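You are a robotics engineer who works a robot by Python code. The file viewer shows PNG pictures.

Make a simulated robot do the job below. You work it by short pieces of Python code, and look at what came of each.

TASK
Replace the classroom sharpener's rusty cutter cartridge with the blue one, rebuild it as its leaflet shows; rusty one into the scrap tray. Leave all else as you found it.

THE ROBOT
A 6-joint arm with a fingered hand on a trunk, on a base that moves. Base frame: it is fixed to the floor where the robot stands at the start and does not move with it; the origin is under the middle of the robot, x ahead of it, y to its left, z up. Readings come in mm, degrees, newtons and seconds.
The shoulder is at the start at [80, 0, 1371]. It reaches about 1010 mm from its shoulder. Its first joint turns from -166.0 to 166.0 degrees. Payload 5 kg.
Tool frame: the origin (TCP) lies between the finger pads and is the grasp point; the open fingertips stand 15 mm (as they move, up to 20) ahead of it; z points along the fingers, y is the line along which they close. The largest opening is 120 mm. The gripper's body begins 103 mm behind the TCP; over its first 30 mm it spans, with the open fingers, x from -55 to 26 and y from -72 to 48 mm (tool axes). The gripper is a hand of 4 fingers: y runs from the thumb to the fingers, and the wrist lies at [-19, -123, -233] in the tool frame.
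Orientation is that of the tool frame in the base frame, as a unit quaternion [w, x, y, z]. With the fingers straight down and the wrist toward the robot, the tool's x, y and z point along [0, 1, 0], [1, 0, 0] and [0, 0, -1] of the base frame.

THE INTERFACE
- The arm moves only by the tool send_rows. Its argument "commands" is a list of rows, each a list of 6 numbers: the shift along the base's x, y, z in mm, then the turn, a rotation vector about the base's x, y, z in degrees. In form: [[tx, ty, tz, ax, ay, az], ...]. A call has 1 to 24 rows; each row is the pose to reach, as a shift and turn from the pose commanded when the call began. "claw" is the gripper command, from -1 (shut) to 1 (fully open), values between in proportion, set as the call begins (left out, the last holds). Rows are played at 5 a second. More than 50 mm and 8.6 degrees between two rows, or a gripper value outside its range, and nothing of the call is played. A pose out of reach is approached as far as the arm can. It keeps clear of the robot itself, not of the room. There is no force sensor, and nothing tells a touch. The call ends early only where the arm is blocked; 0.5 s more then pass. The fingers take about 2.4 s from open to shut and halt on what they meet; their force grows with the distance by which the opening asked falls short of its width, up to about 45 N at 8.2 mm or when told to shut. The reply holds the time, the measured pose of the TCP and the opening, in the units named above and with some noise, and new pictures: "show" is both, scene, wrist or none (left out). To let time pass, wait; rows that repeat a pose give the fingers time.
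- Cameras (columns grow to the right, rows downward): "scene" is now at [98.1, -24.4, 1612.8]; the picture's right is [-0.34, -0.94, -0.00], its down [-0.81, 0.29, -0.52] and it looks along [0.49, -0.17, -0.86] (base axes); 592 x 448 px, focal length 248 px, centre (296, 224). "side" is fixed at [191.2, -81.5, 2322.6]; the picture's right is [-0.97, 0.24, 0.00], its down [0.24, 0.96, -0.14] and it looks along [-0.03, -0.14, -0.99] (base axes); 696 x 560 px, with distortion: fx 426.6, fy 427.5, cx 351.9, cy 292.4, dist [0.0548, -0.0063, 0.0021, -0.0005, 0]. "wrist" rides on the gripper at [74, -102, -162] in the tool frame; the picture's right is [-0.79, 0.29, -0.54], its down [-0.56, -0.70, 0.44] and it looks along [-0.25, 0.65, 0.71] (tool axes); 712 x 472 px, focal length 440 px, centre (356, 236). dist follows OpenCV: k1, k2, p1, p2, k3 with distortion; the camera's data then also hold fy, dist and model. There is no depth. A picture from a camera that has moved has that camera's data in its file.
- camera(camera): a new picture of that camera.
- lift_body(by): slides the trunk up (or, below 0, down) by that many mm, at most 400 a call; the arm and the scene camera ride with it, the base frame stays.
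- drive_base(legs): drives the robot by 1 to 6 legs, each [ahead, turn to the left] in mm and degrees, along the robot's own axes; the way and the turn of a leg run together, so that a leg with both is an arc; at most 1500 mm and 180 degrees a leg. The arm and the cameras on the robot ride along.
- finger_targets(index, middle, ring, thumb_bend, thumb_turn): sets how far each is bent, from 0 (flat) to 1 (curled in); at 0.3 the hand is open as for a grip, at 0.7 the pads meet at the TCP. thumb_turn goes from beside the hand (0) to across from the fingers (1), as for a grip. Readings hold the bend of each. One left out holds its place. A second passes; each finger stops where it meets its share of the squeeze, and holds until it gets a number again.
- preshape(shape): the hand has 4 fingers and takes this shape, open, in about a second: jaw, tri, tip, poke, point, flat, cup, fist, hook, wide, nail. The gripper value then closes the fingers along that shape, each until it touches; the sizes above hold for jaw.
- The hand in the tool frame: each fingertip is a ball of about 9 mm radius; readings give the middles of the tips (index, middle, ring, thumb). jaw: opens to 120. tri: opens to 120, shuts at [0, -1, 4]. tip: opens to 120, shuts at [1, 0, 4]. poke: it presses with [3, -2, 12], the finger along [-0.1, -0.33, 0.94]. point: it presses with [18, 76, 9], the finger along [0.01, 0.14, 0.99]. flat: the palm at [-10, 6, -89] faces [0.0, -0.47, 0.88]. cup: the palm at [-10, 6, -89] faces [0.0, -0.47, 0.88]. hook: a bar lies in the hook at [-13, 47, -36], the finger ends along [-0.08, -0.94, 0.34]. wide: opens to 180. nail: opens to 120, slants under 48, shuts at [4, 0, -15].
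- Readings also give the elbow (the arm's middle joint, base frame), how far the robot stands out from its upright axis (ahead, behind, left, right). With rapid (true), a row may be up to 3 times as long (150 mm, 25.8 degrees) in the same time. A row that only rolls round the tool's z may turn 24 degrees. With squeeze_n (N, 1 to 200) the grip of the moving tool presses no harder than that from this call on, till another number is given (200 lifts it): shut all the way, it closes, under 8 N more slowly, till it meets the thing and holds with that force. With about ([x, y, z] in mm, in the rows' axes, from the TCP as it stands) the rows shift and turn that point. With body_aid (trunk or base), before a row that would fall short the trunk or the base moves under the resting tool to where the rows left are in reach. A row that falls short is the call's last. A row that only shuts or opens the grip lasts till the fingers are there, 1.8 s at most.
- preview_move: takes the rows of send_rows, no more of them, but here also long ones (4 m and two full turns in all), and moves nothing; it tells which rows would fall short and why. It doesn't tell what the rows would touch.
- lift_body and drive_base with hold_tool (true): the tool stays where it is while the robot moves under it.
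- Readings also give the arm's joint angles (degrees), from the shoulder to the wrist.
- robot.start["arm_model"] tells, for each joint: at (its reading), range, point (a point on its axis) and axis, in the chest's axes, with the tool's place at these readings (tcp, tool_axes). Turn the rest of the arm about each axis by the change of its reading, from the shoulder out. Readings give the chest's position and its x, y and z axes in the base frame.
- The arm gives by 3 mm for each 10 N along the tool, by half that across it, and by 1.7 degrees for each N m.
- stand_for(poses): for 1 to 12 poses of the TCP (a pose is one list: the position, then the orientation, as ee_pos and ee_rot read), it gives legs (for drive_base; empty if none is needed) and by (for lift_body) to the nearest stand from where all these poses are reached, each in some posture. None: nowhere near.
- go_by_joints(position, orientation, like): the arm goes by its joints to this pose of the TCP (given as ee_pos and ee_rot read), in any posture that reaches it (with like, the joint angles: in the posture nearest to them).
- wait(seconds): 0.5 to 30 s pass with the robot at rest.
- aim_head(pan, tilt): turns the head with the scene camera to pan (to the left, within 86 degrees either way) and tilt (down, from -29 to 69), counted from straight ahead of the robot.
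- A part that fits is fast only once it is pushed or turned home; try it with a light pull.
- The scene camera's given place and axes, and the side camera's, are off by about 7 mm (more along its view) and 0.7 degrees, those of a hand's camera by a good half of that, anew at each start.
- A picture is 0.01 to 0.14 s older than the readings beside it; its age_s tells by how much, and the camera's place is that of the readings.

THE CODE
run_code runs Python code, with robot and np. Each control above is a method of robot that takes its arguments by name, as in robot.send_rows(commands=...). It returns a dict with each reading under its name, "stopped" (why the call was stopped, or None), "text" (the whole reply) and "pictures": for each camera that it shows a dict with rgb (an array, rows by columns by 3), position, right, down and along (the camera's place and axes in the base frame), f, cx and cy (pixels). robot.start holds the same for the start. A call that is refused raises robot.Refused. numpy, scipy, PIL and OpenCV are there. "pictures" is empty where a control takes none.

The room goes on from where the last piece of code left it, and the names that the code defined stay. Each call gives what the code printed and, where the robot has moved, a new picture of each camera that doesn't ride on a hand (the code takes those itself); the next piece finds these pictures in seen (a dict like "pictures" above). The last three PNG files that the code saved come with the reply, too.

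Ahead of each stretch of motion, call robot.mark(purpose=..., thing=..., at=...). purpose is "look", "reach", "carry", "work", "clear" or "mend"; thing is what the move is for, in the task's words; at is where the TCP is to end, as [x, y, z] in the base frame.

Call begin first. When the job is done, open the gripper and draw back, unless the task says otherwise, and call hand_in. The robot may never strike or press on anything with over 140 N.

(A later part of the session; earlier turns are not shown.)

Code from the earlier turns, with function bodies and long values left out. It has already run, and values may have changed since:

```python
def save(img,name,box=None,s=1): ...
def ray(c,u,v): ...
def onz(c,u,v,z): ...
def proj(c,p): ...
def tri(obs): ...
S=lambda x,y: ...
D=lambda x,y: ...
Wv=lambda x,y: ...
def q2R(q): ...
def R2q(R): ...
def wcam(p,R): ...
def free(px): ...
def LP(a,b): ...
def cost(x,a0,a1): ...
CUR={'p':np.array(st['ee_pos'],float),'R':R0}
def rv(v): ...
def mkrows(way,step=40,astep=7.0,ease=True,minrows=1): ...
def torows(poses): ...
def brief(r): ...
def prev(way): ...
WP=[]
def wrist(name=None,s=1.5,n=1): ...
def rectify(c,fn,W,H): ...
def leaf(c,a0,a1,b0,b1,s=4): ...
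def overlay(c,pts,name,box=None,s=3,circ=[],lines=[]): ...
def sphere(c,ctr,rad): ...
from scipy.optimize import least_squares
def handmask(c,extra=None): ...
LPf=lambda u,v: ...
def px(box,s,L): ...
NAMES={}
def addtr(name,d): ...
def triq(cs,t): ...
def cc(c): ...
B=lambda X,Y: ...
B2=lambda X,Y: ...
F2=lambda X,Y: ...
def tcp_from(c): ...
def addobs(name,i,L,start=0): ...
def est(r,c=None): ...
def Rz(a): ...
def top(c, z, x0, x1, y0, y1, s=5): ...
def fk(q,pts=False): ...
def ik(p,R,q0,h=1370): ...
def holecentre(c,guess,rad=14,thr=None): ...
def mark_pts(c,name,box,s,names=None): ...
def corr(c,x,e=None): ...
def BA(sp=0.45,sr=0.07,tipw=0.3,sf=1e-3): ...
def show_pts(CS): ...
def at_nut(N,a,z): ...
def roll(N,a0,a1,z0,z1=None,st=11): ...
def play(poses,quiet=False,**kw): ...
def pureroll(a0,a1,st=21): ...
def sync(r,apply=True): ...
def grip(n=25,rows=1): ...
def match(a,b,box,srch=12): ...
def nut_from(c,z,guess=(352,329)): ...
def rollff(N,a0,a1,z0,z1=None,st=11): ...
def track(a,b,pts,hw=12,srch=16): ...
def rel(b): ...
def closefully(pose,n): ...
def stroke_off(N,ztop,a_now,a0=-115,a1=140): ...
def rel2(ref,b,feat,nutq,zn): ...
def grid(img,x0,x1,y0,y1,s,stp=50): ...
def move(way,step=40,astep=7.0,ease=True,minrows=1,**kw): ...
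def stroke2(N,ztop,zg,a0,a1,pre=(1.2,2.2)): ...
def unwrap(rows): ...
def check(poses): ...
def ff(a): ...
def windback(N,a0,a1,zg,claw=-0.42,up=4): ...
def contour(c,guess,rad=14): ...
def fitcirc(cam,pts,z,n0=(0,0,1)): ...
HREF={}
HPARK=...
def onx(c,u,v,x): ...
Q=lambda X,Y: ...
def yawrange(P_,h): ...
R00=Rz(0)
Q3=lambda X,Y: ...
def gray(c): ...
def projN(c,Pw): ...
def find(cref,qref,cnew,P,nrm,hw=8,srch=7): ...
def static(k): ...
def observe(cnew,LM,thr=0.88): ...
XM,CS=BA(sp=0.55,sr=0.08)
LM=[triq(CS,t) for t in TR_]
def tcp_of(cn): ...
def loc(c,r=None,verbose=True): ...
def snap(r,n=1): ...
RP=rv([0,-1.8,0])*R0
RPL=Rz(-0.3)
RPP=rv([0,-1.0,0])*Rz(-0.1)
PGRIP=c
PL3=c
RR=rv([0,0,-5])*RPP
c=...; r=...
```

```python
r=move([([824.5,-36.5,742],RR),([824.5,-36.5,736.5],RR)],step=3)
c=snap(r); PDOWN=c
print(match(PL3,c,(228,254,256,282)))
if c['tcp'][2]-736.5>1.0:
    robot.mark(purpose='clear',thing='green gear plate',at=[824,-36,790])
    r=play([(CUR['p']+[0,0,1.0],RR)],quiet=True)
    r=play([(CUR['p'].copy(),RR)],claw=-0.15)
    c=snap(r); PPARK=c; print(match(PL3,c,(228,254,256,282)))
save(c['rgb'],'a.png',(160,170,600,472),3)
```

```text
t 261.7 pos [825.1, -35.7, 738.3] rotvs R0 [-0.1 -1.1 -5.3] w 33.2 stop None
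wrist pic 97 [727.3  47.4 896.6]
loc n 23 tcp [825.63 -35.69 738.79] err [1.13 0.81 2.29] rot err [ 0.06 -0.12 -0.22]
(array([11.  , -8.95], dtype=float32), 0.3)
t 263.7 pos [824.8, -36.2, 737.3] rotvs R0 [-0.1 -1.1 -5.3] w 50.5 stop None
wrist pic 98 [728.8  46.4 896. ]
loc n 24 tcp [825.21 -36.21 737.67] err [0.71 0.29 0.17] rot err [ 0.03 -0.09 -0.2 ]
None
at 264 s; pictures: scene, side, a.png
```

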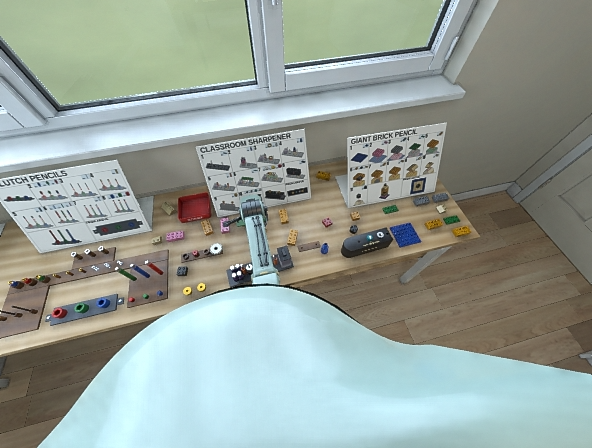

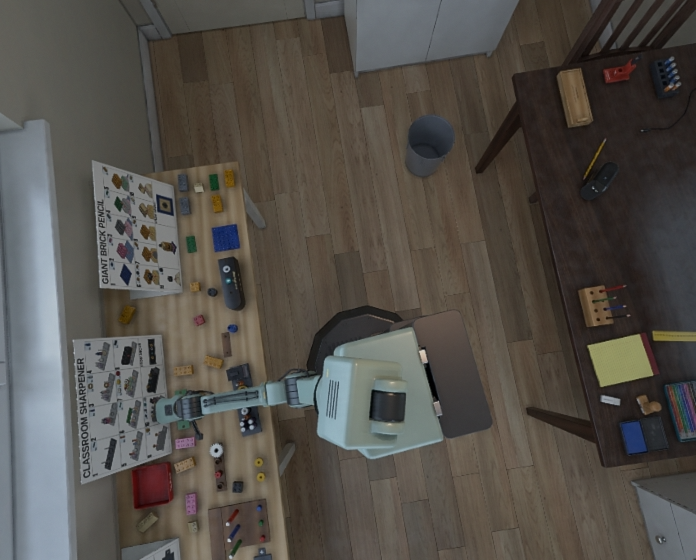

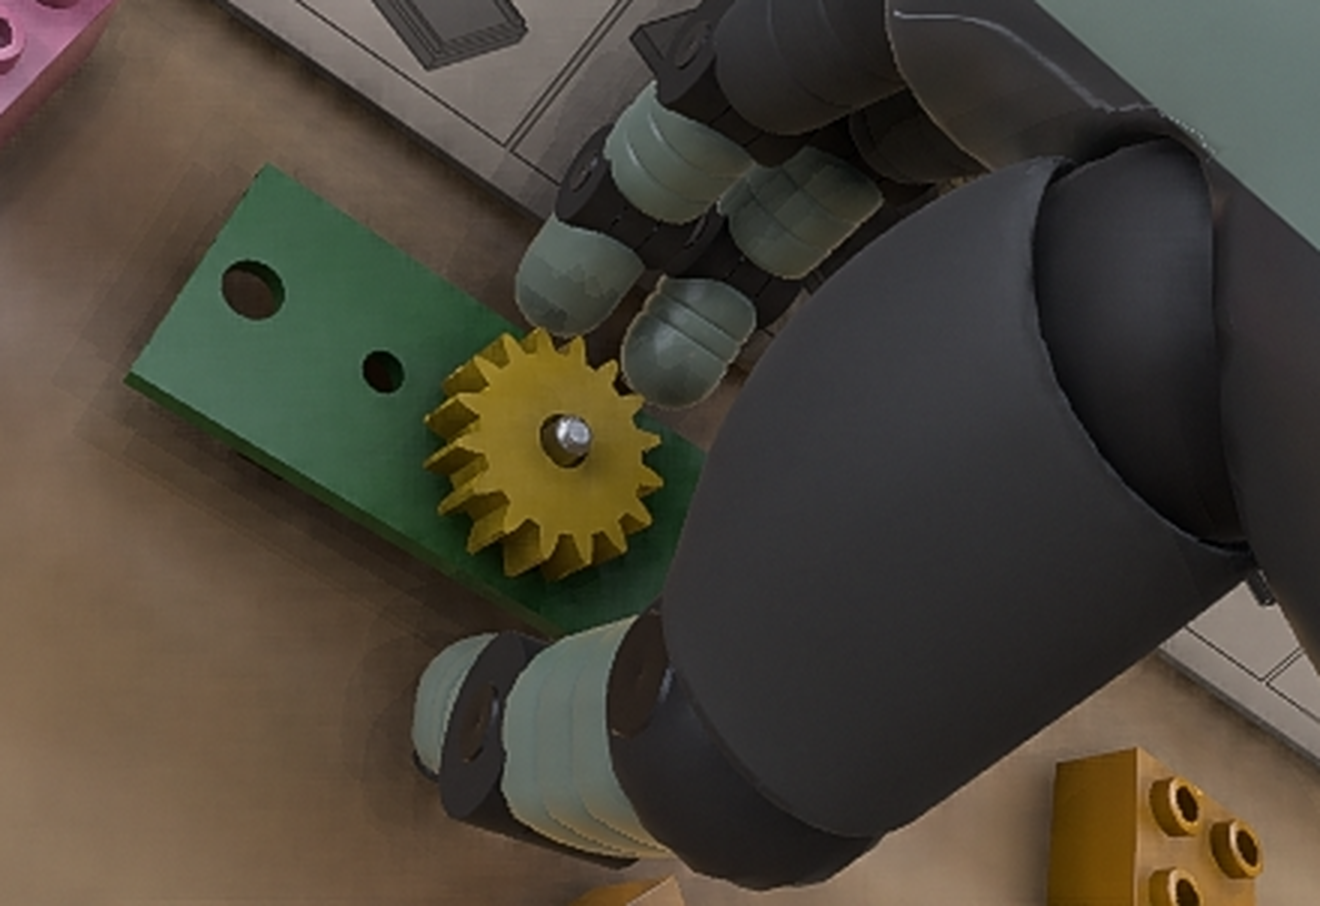

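```python
r=move([([824,-36.5,770],RR),([800,-40,810],RR)],step=25,ease=False)
robot.mark(purpose='reach',thing='rusty cutter cartridge',at=[602,-42.6,788])
r=move([([700,-55,850],R00),([612,-52,845],R00),([602,-44,822],R00)],step=30,claw=-0.25)
c=snap(r,n=2); C0=c
save(c['rgb'],'a.png',(130,200,450,472),4.5)
save(np.hstack([HPARK[0]['rgb'][40:200,0:110],WP[32]['rgb'][40:200,230:340]]),'b.png',None,6.5)
```

```text
t 265.0 pos [797.9, -39.8, 807.7] rotvs R0 [-0.2 -1.1 -5.3] w 51.0 stop None
t 267.1 pos [602.5, -43.4, 820.2] rotvs R0 [ 0.1 -0.1 -0.3] w 45.7 stop None
wrist pic 99 [502.5  30.7 981.9]
loc n 58 tcp [603.2  -43.51 820.08] err [ 1.2   0.49 -1.92] rot err [ 0.14 -0.05 -0.33]
at 267 s; pictures: scene, side, a.png, b.png
```

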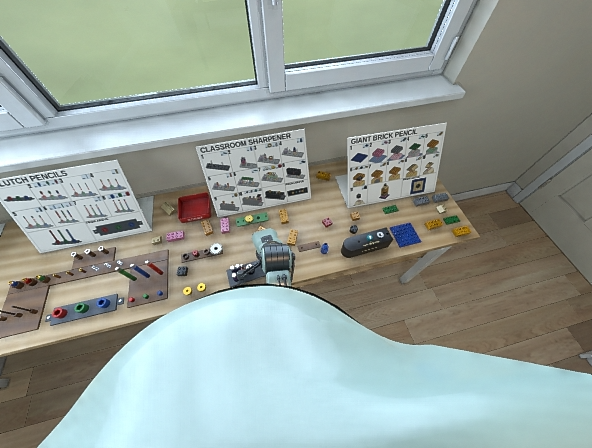

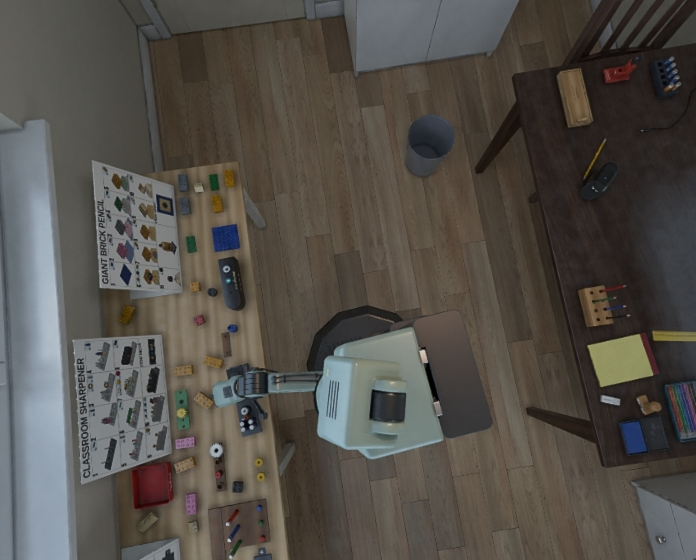

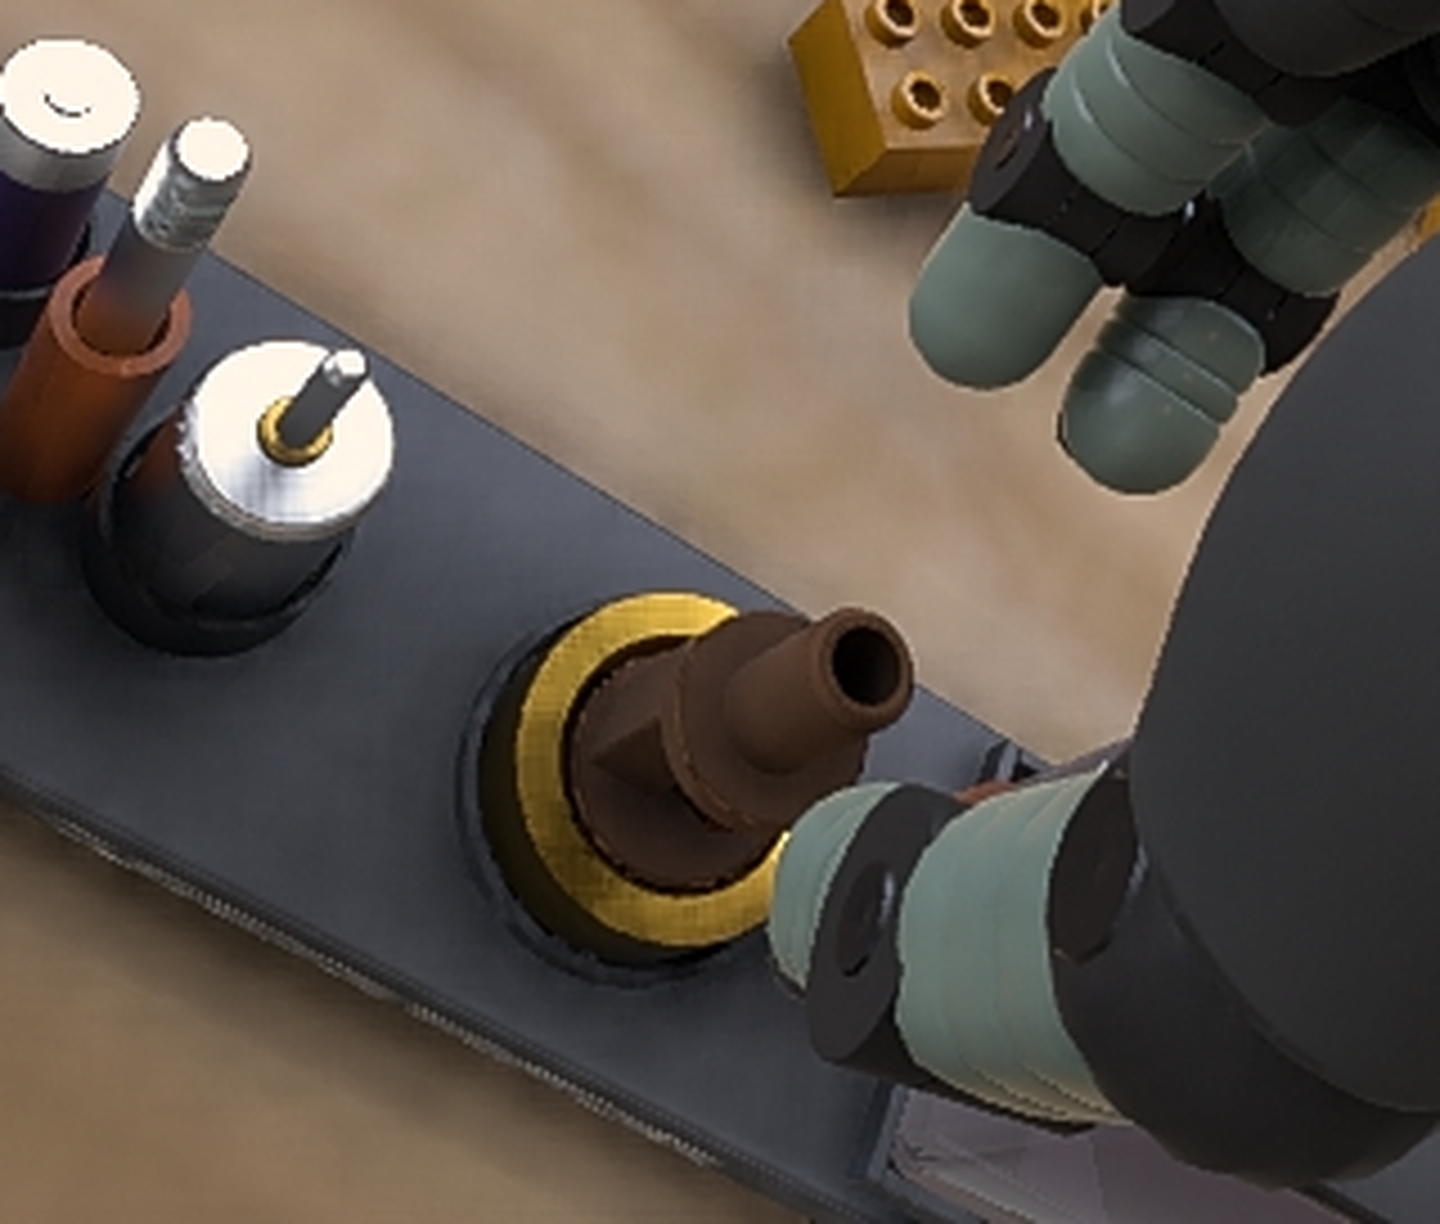

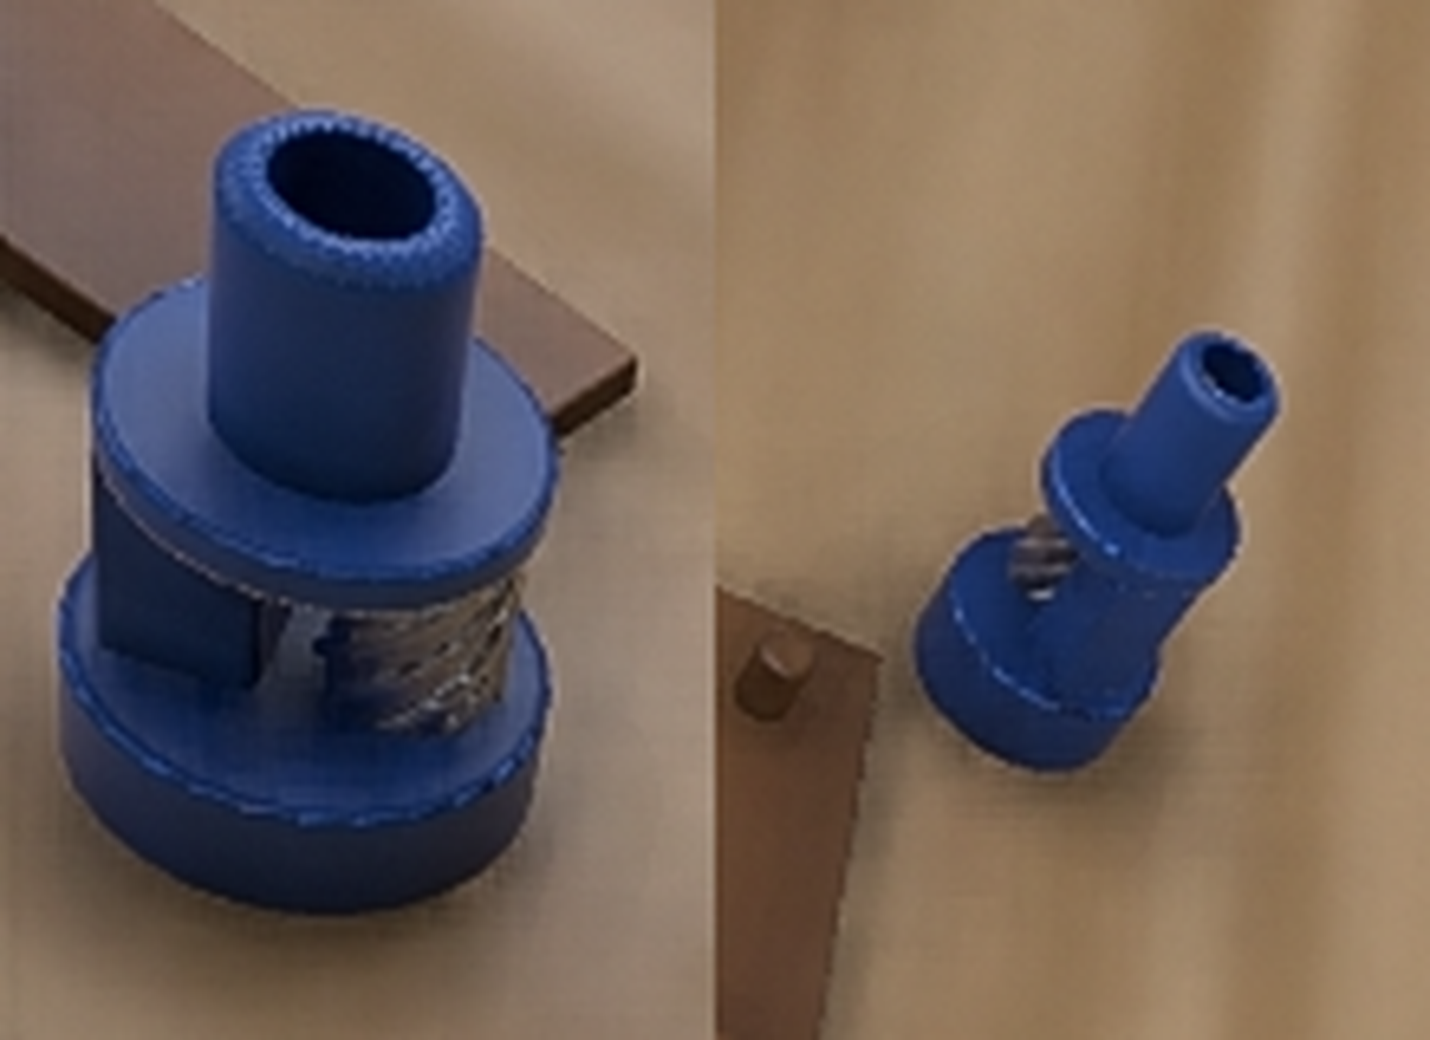

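```python
def fitring(c,pts,x=None,z=None):
    def f(v):
        zz=v[0] if z is None else z; xx=x if x is not None else v[0]
        return [np.linalg.norm(onz(c,u,w,zz)[:2]-[xx,v[1]])-v[2] for u,w in pts]
    P0=onz(c,*np.mean(pts,0),z or 770)
    o=least_squares(f,[770 if z is None else P0[0],P0[1],10]); return o.x.round(2),np.std(o.fun).round(2)
QQ=lambda L:px((130,200),4.5,L)
print('ring outer top',fitring(C0,QQ([(517,760),(540,665),(600,605),(670,591),(735,610),(540,860),(610,925),(690,946),(760,930)]),x=601.5))
print('ring inner top',fitring(C0,QQ([(561,750),(580,682),(625,643),(690,634),(580,830),(630,882),(690,898),(750,878)]),x=601.5))
print('disc top',fitring(C0,QQ([(571,750),(590,692),(630,657),(588,825),(630,872),(690,888),(740,872)]),x=601.5))
print('flange top',fitring(C0,QQ([(678,700),(695,645),(745,612),(790,614),(695,775),(740,818),(864,750)]),x=601.5))
print('tube hole',fitring(C0,QQ([(831,660),(840,632),(865,624),(893,645),(899,680),(880,705),(850,700)]),x=601.5))
cb=cc(HPARK[0]); QB=lambda L:px((0,40),6.5,L)
bt=tri([(cb,*QB([(349,185)])[0]),(cc(WP[32]),*px((230-110,40),6.5,[(1233,372)])[0]),(CS[0],720/4,731/4),(cc(WP[63]),*[proj(cc(WP[63]),[594,-276,780])+holecentre(WP[63],proj(cc(WP[63]),[594,-276,780]))[0]*0][0])][:3]);print('blue top',bt)
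print('blue bottom',fitring(cb,QB([(62,740),(110,830),(200,890),(330,913),(450,890),(520,830)]),z=723.5))
print('blue disc',fitring(cb,QB([(62,640),(100,730),(200,795),(330,820),(450,802),(530,750),(548,690)]),x=bt[0][0]))
print('blue flange',fitring(cb,QB([(93,385),(125,470),(220,545),(370,583),(490,555),(557,465),(520,370),(130,310)]),x=bt[0][0]))
```

```text
ring outer top (array([747.24, -42.97,  22.16]), np.float64(0.29))
ring inner top (array([747.85, -42.85,  16.56]), np.float64(0.14))
disc top (array([746.99, -43.18,  15.13]), np.float64(0.06))
flange top (array([771.82, -43.4 ,  12.6 ]), np.float64(0.15))
tube hole (array([794.06, -43.41,   4.49]), np.float64(0.11))
blue top (array([ 591.5, -274.9,  782.5]), [0.6, 0.2, 0.5])
blue bottom (array([ 591.18, -275.98,   14.76]), np.float64(0.08))
blue disc (array([ 735.11, -275.65,   14.77]), np.float64(0.2))
blue flange (array([ 761.06, -275.87,   12.9 ]), np.float64(0.15))
at 267 s; pictures: none, as the robot has not moved
```

```python
RC=rv([0,-1.5,0])*Rz(0)
r=move([([601.6,-43.3,802],RC),([601.6,-43.3,789.5],RC)],step=10,claw=-0.45)
c=snap(r); COPEN=c
r=play([(CUR['p'].copy(),RC)],claw=-1,squeeze_n=9); print(r['fingertips'])
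c=snap(r); CGRIP=c
robot.mark(purpose='carry',thing='rusty cutter cartridge',at=[955,180,781])
r=move([([601.6,-43.3,795],RC)],step=3)
c=snap(r); CL1=c; print(r['fingertips'])
save(np.hstack([CGRIP['rgb'][240:430,230:420],c['rgb'][240:430,230:420]]),'a.png',None,4.1)
```

```text
t 268.5 pos [601.3, -42.3, 789.2] rotvs R0 [ 0.  -1.6 -0.3] w 30.7 stop None
wrist pic 100 [496.4  31.4 948.1]
loc n 47 tcp [602.41 -42.82 789.44] err [ 0.81  0.48 -0.06] rot err [-0.   -0.1  -0.27]
t 270.0 pos [601.2, -42.2, 789.1] rotvs R0 [ 0.  -1.6 -0.3] w 5.0 stop None
[[11.4, 7.5, 4.6], [-11.1, 10.6, 4.1], [-32.9, -7.7, -68.5], [0.4, -14.0, 2.5]]
wrist pic 101 [496.3  31.5 948.1]
loc n 46 tcp [602.26 -42.74 789.46] err [ 0.66  0.56 -0.04] rot err [-0.01 -0.12 -0.25]
t 270.8 pos [603.6, -42.1, 793.0] rotvs R0 [ 0.  -1.6 -0.3] w 3.2 stop None
wrist pic 102 [496.8  32.9 952.9]
loc n 51 tcp [603.48 -42.61 793.76] err [ 1.88  0.69 -1.24] rot err [-0.07 -0.11 -0.36]
[[12.1, 7.5, 4.5], [-10.7, 10.3, 4.5], [-33.3, -6.5, -75.9], [0.4, -14.0, 2.5]]
at 271 s; pictures: scene, side, a.png
```

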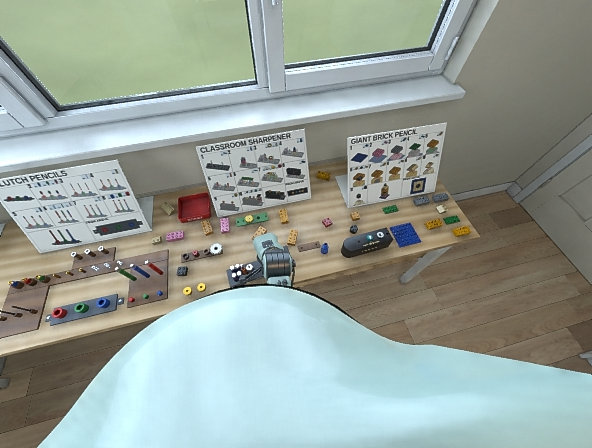

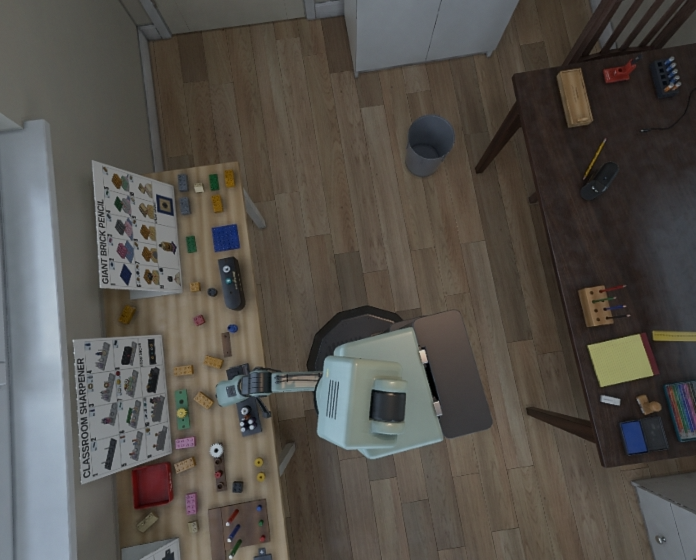

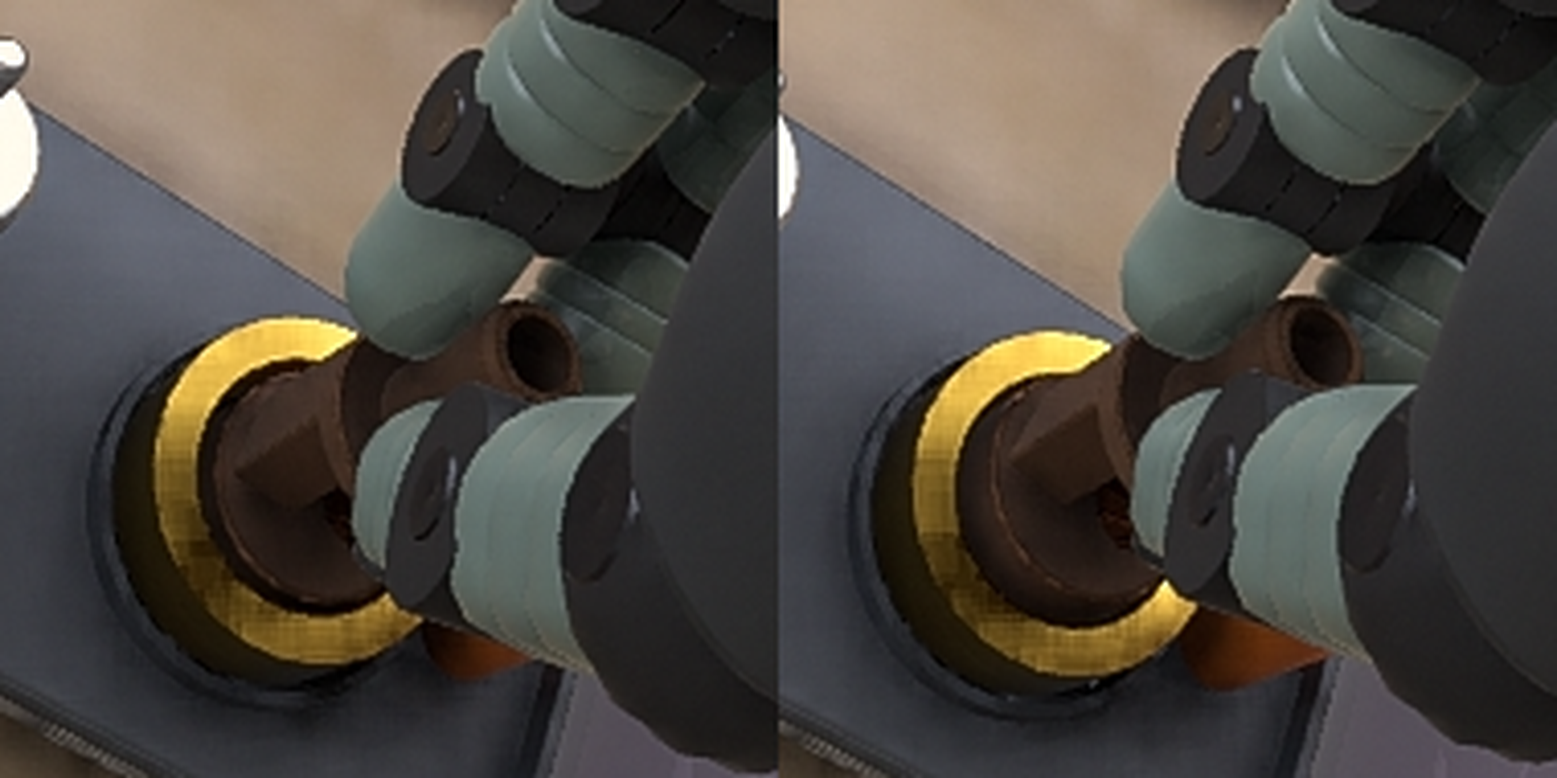

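```python
r=move([([601.6,-43.3,812],RC)],step=7)
c=snap(r); CL2=c; print(r['fingertips'])
save(c['rgb'],'a.png',(200,240,420,450),5)
ca,cb=cc(WP[36]),cc(HREF[892][0])
t1=tri([(ca,370+772/5.5,578/5.5),(cb,150+685/5.5,403/5.5)]);t2=tri([(ca,370+848/5.5,345/5.5),(cb,150+920/5.5,207/5.5)]);print(t1,t2,onz(ca,370+255/5.5,55/5.5,t1[0][2]))
RY=rv([0,0,8])*RC
way=[([603,-43,835],RC),([640,-35,858],RC),([780,110,862],RY),([880,180,858],RY),([950,185,845],RY),([955,185,815],RY),([955,185,779],RY)]
prev(way)
```

```text
t 271.9 pos [601.9, -45.1, 810.8] rotvs R0 [ 0.  -1.8 -0.3] w 3.2 stop None
wrist pic 103 [496.   29.6 969.4]
loc n 59 tcp [602.16 -44.98 810.63] err [ 0.56 -1.68 -1.37] rot err [-0.03 -0.2  -0.26]
[[12.1, 7.5, 4.5], [-10.7, 10.3, 4.5], [-33.1, -5.1, -78.1], [0.4, -14.0, 2.5]]
(array([901.3, 124.3, 754.9]), [1.3, 1.3]) (array([1004.4,  113.7,  758. ]), [1.6, 1.6]) [915.9982633  247.66634358 754.9       ]
every row is in reach
fingertips at the last pose, as now bent (base frame): [[960.0, 198.0, 774.0], [966.0, 175.0, 774.0], [952.0, 151.0, 857.0], [941.0, 183.0, 775.0]]
at 272 s; pictures: scene, side, a.png
```

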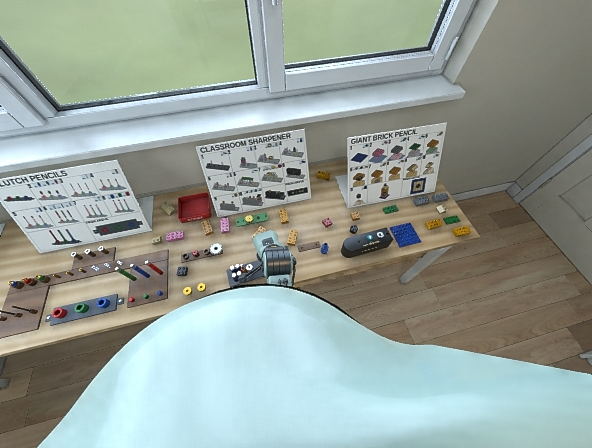

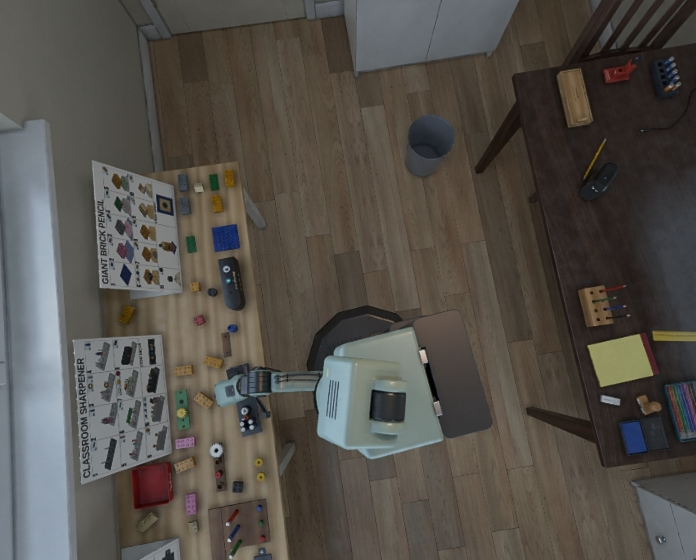

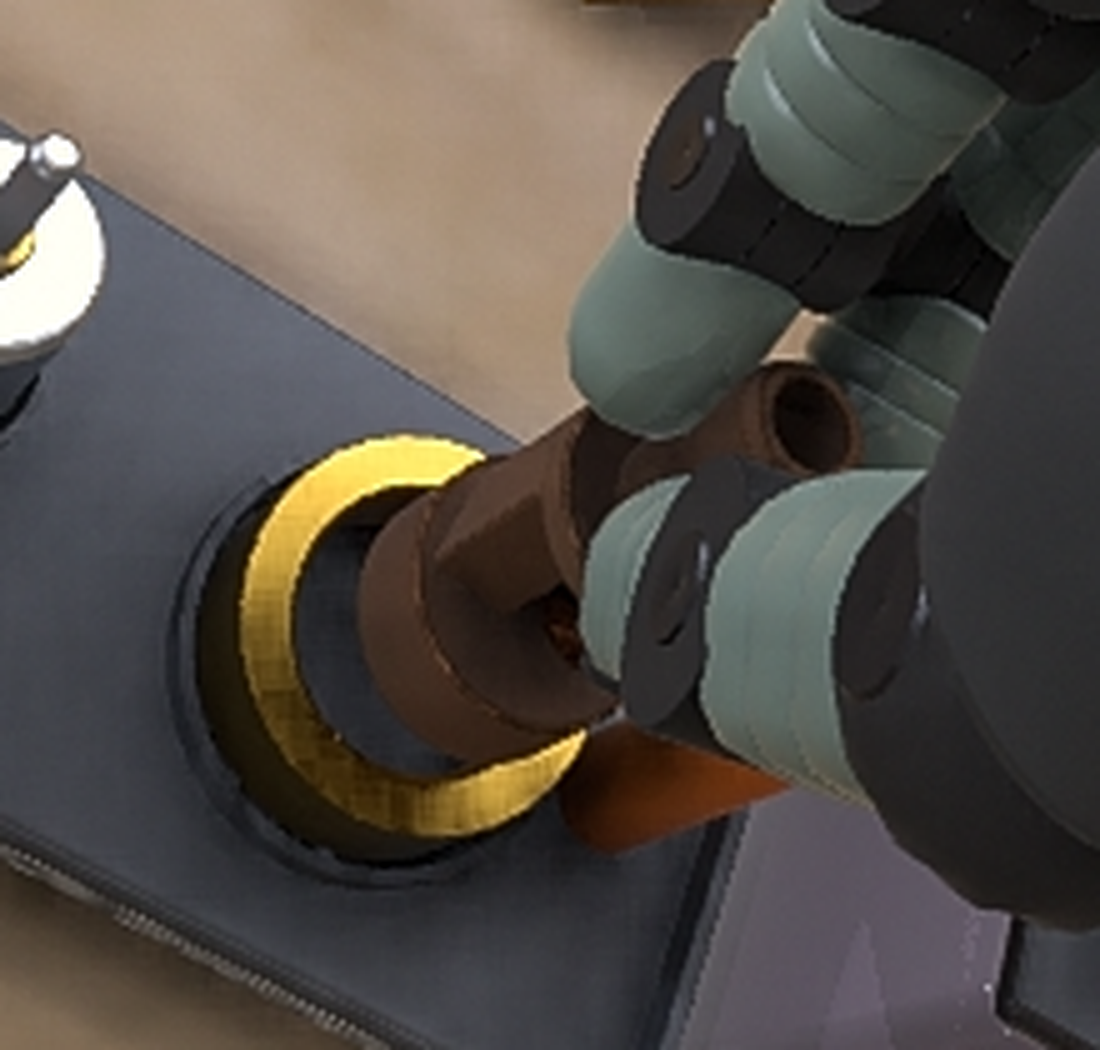

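```python
way=[([603,-43,832],RC),([640,-35,850],RC),([780,110,850],RY),([880,180,845],RY),([948,185,832],RY),([955,185,810],RY),([955,185,788],RY)]
r=move(way,step=32)
c=snap(r)
save(c['rgb'],'a.png',None,1.7)
```

```text
t 275.9 pos [953.2, 186.1, 789.0] rotvs R0 [-0.2 -1.6  8. ] w 3.1 stop None
wrist pic 104 [838.7 245.6 946.9]
loc n 0 tcp [953.76 185.97 788.6 ] err [-1.24  0.97  0.6 ] rot err [-0.28 -0.09 -0.03]
at 276 s; pictures: scene, side, a.png
```

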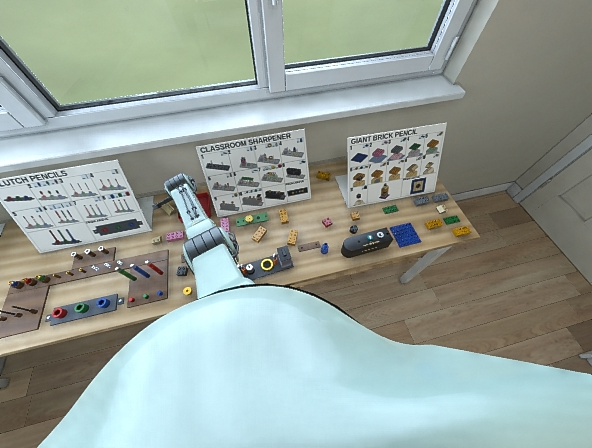

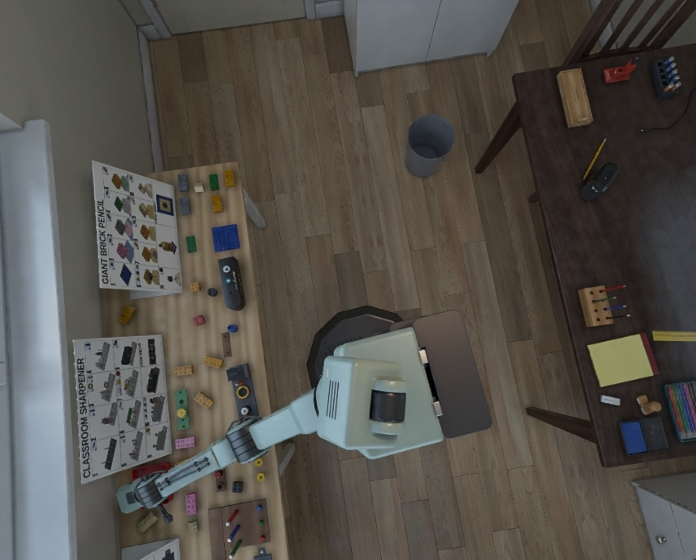

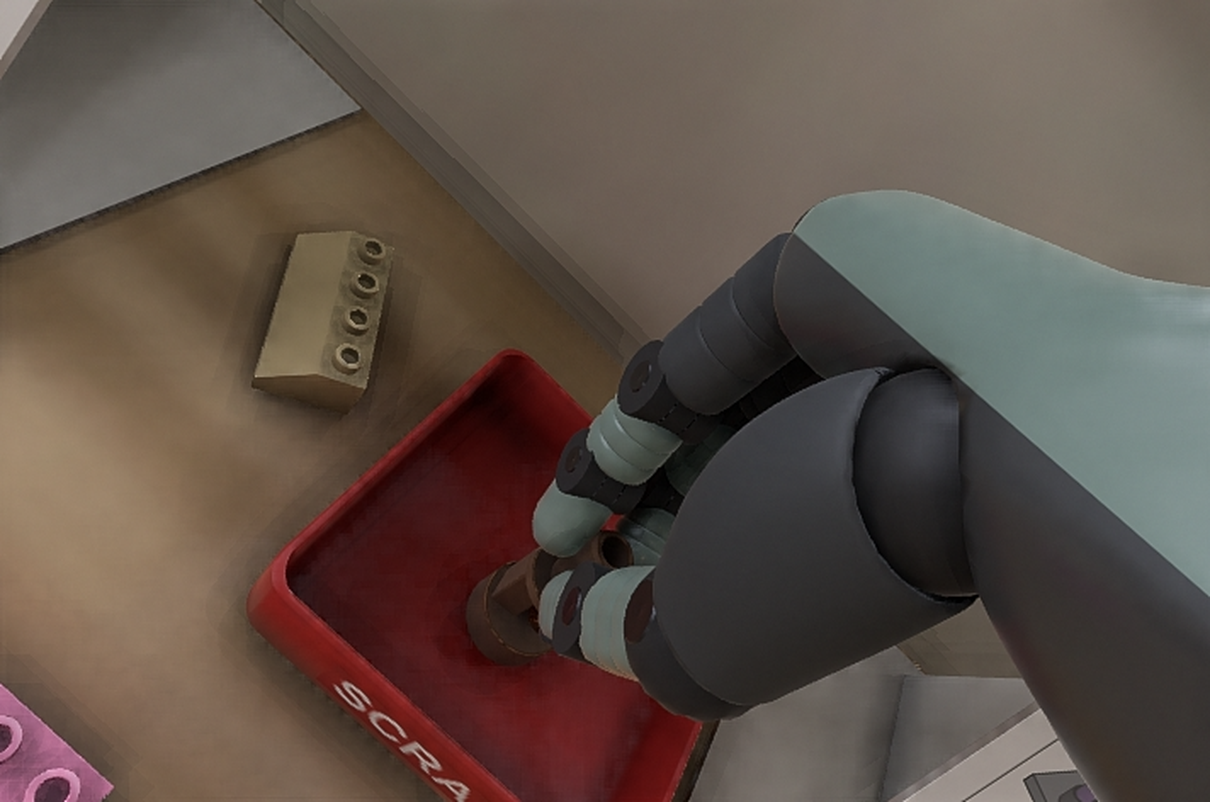

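```python
r=move([([955,185,778],RY)],step=3.5)
c=snap(r); print(c['tcp'])
if c['tcp'][2]-778>0.9:
    robot.mark(purpose='clear',thing='rusty cutter cartridge',at=[950,185,830])
    r=play([(CUR['p']+[0,0,0.8],RY)],quiet=True)
    r=play([(CUR['p'].copy(),RY)],claw=-0.4)
    c=snap(r)
save(c['rgb'],'a.png',(130,200,450,472),3.5)
```

```text
t 277.2 pos [955.3, 185.4, 779.9] rotvs R0 [-0.2 -1.8  8. ] w 3.6 stop None
wrist pic 105 [840.5 245.4 938.6]
loc n 0 tcp [955.95 185.57 780.05] err [0.95 0.57 2.05] rot err [-0.22 -0.27 -0.11]
[955.94518928 185.56886111 780.0540036 ]
t 279.5 pos [954.7, 185.9, 778.6] rotvs R0 [-0.2 -1.6  8. ] w 38.3 stop None
wrist pic 106 [840.7 244.8 937.5]
loc n 0 tcp [955.58 185.41 778.78] err [ 0.58  0.41 -0.02] rot err [-0.28 -0.12 -0.05]
at 280 s; pictures: scene, side, a.png
```

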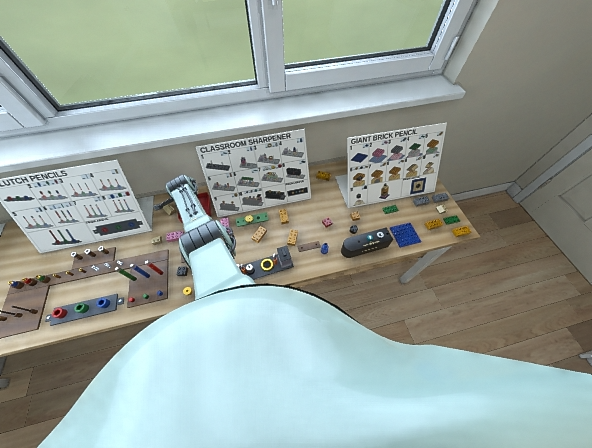

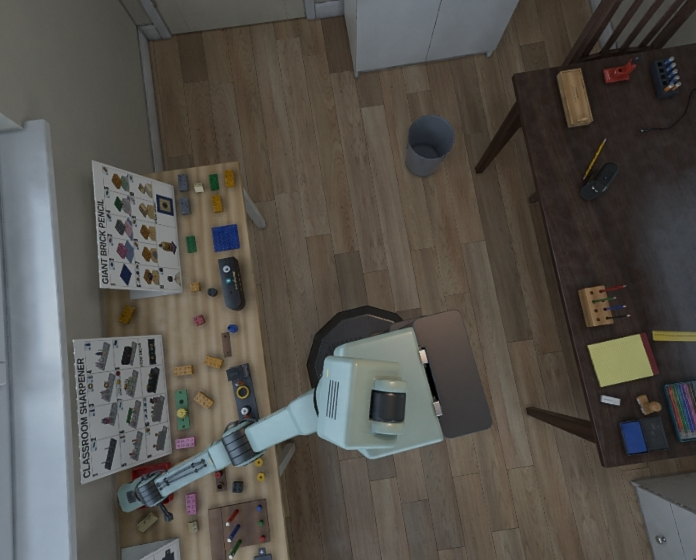

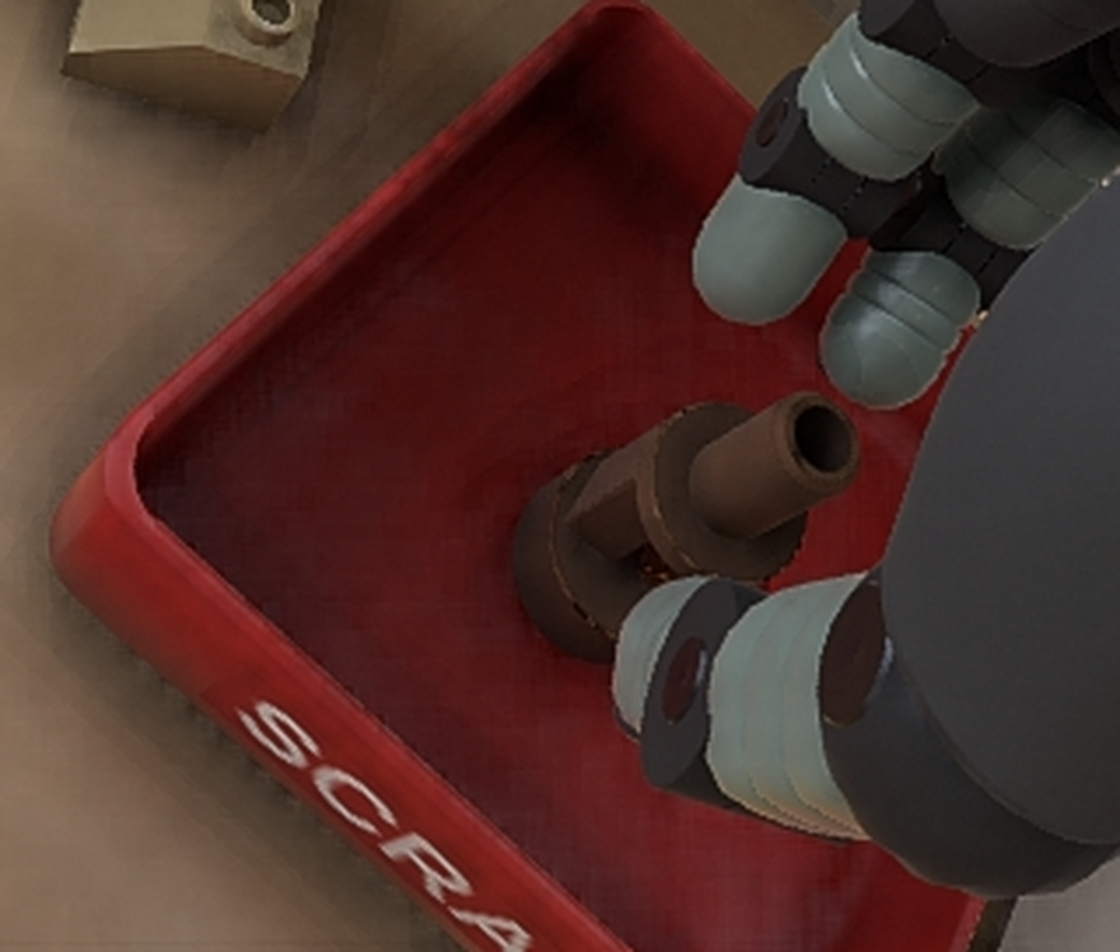

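```python
r=move([([954,185,812],RY),([930,183,835],RY)],step=25,ease=False)
robot.mark(purpose='reach',thing='blue cutter cartridge',at=[592,-275.5,777.5])
r=move([([830,160,855],RY),([700,-120,862],RC),([610,-262,840],RC),([592.3,-275,812],RC),([592.3,-275,797],RC)],step=40)
c=snap(r); B0=c
BL_=np.array([591.3,-275.6,782.3])
overlay(c,[BL_],'a.png',(200,240,420,450),5,circ=[(BL_,4.5),(BL_-[0,0,22],12.7),(BL_-[0,0,47.3],15),(BL_-[0,0,58.8],15)])
```

```text
t 280.6 pos [929.5, 182.7, 836.4] rotvs R0 [ 0.1 -1.9  8. ] w 38.3 stop None
t 284.5 pos [590.2, -274.4, 798.3] rotvs R0 [ 0.2 -1.8 -0.3] w 38.0 stop None
wrist pic 107 [ 485.  -200.   955.8]
loc n 23 tcp [ 591.18 -273.92  797.59] err [-1.12  1.08  0.59] rot err [ 0.16 -0.23 -0.21]
at 284 s; pictures: scene, side, a.png
```

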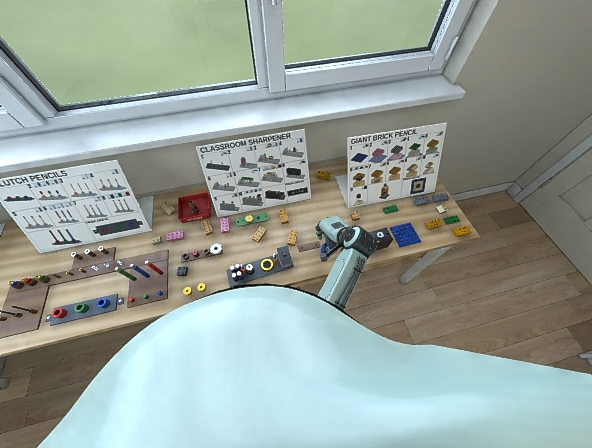

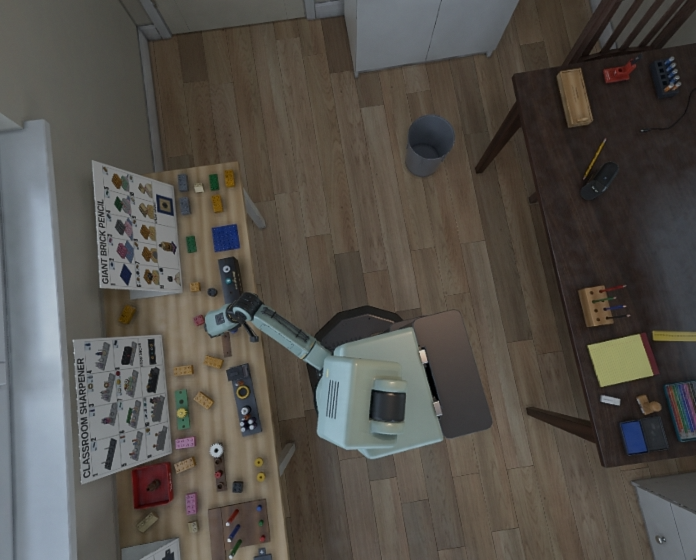

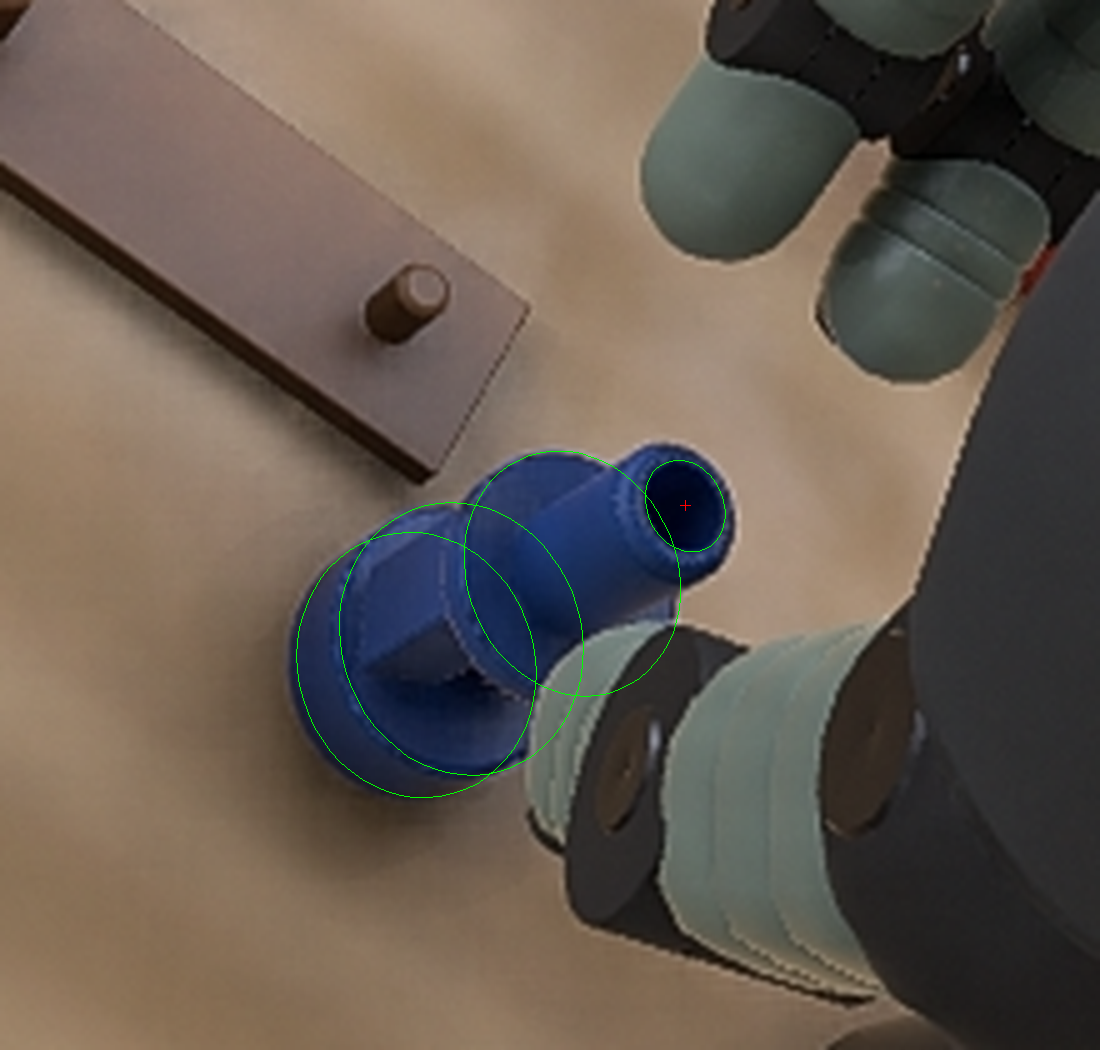

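```python
r=move([([592.8,-276,786],RC),([592.8,-276,777.5],RC)],step=7,claw=-0.5)
c=snap(r); BOPEN=c
q=holecentre(c,proj(c,BL_),rad=13)[0]; T=onz(c,*q,782.3); tt=c['R'].inv().apply(T-c['tcp']); print('tube',T.round(2),'in tool',tt.round(2))
overlay(c,[BL_],'a.png',(230,240,420,430),4,circ=[(BL_,4.5),(BL_-[0,0,22],12.7),(BL_-[0,0,47.3],15),(BL_-[0,0,58.8],15)])
```

```text
t 285.7 pos [594.5, -274.3, 776.9] rotvs R0 [ 0.  -1.8 -0.3] w 31.4 stop None
wrist pic 108 [ 487.4 -200.7  936.7]
loc n 21 tcp [ 593.93 -275.01  777.12] err [ 1.13  0.99 -0.38] rot err [ 0.02 -0.25 -0.31]
tube [ 589.72 -275.04  782.3 ] in tool [-0.05 -4.05 -5.31]
at 286 s; pictures: scene, side, a.png
```

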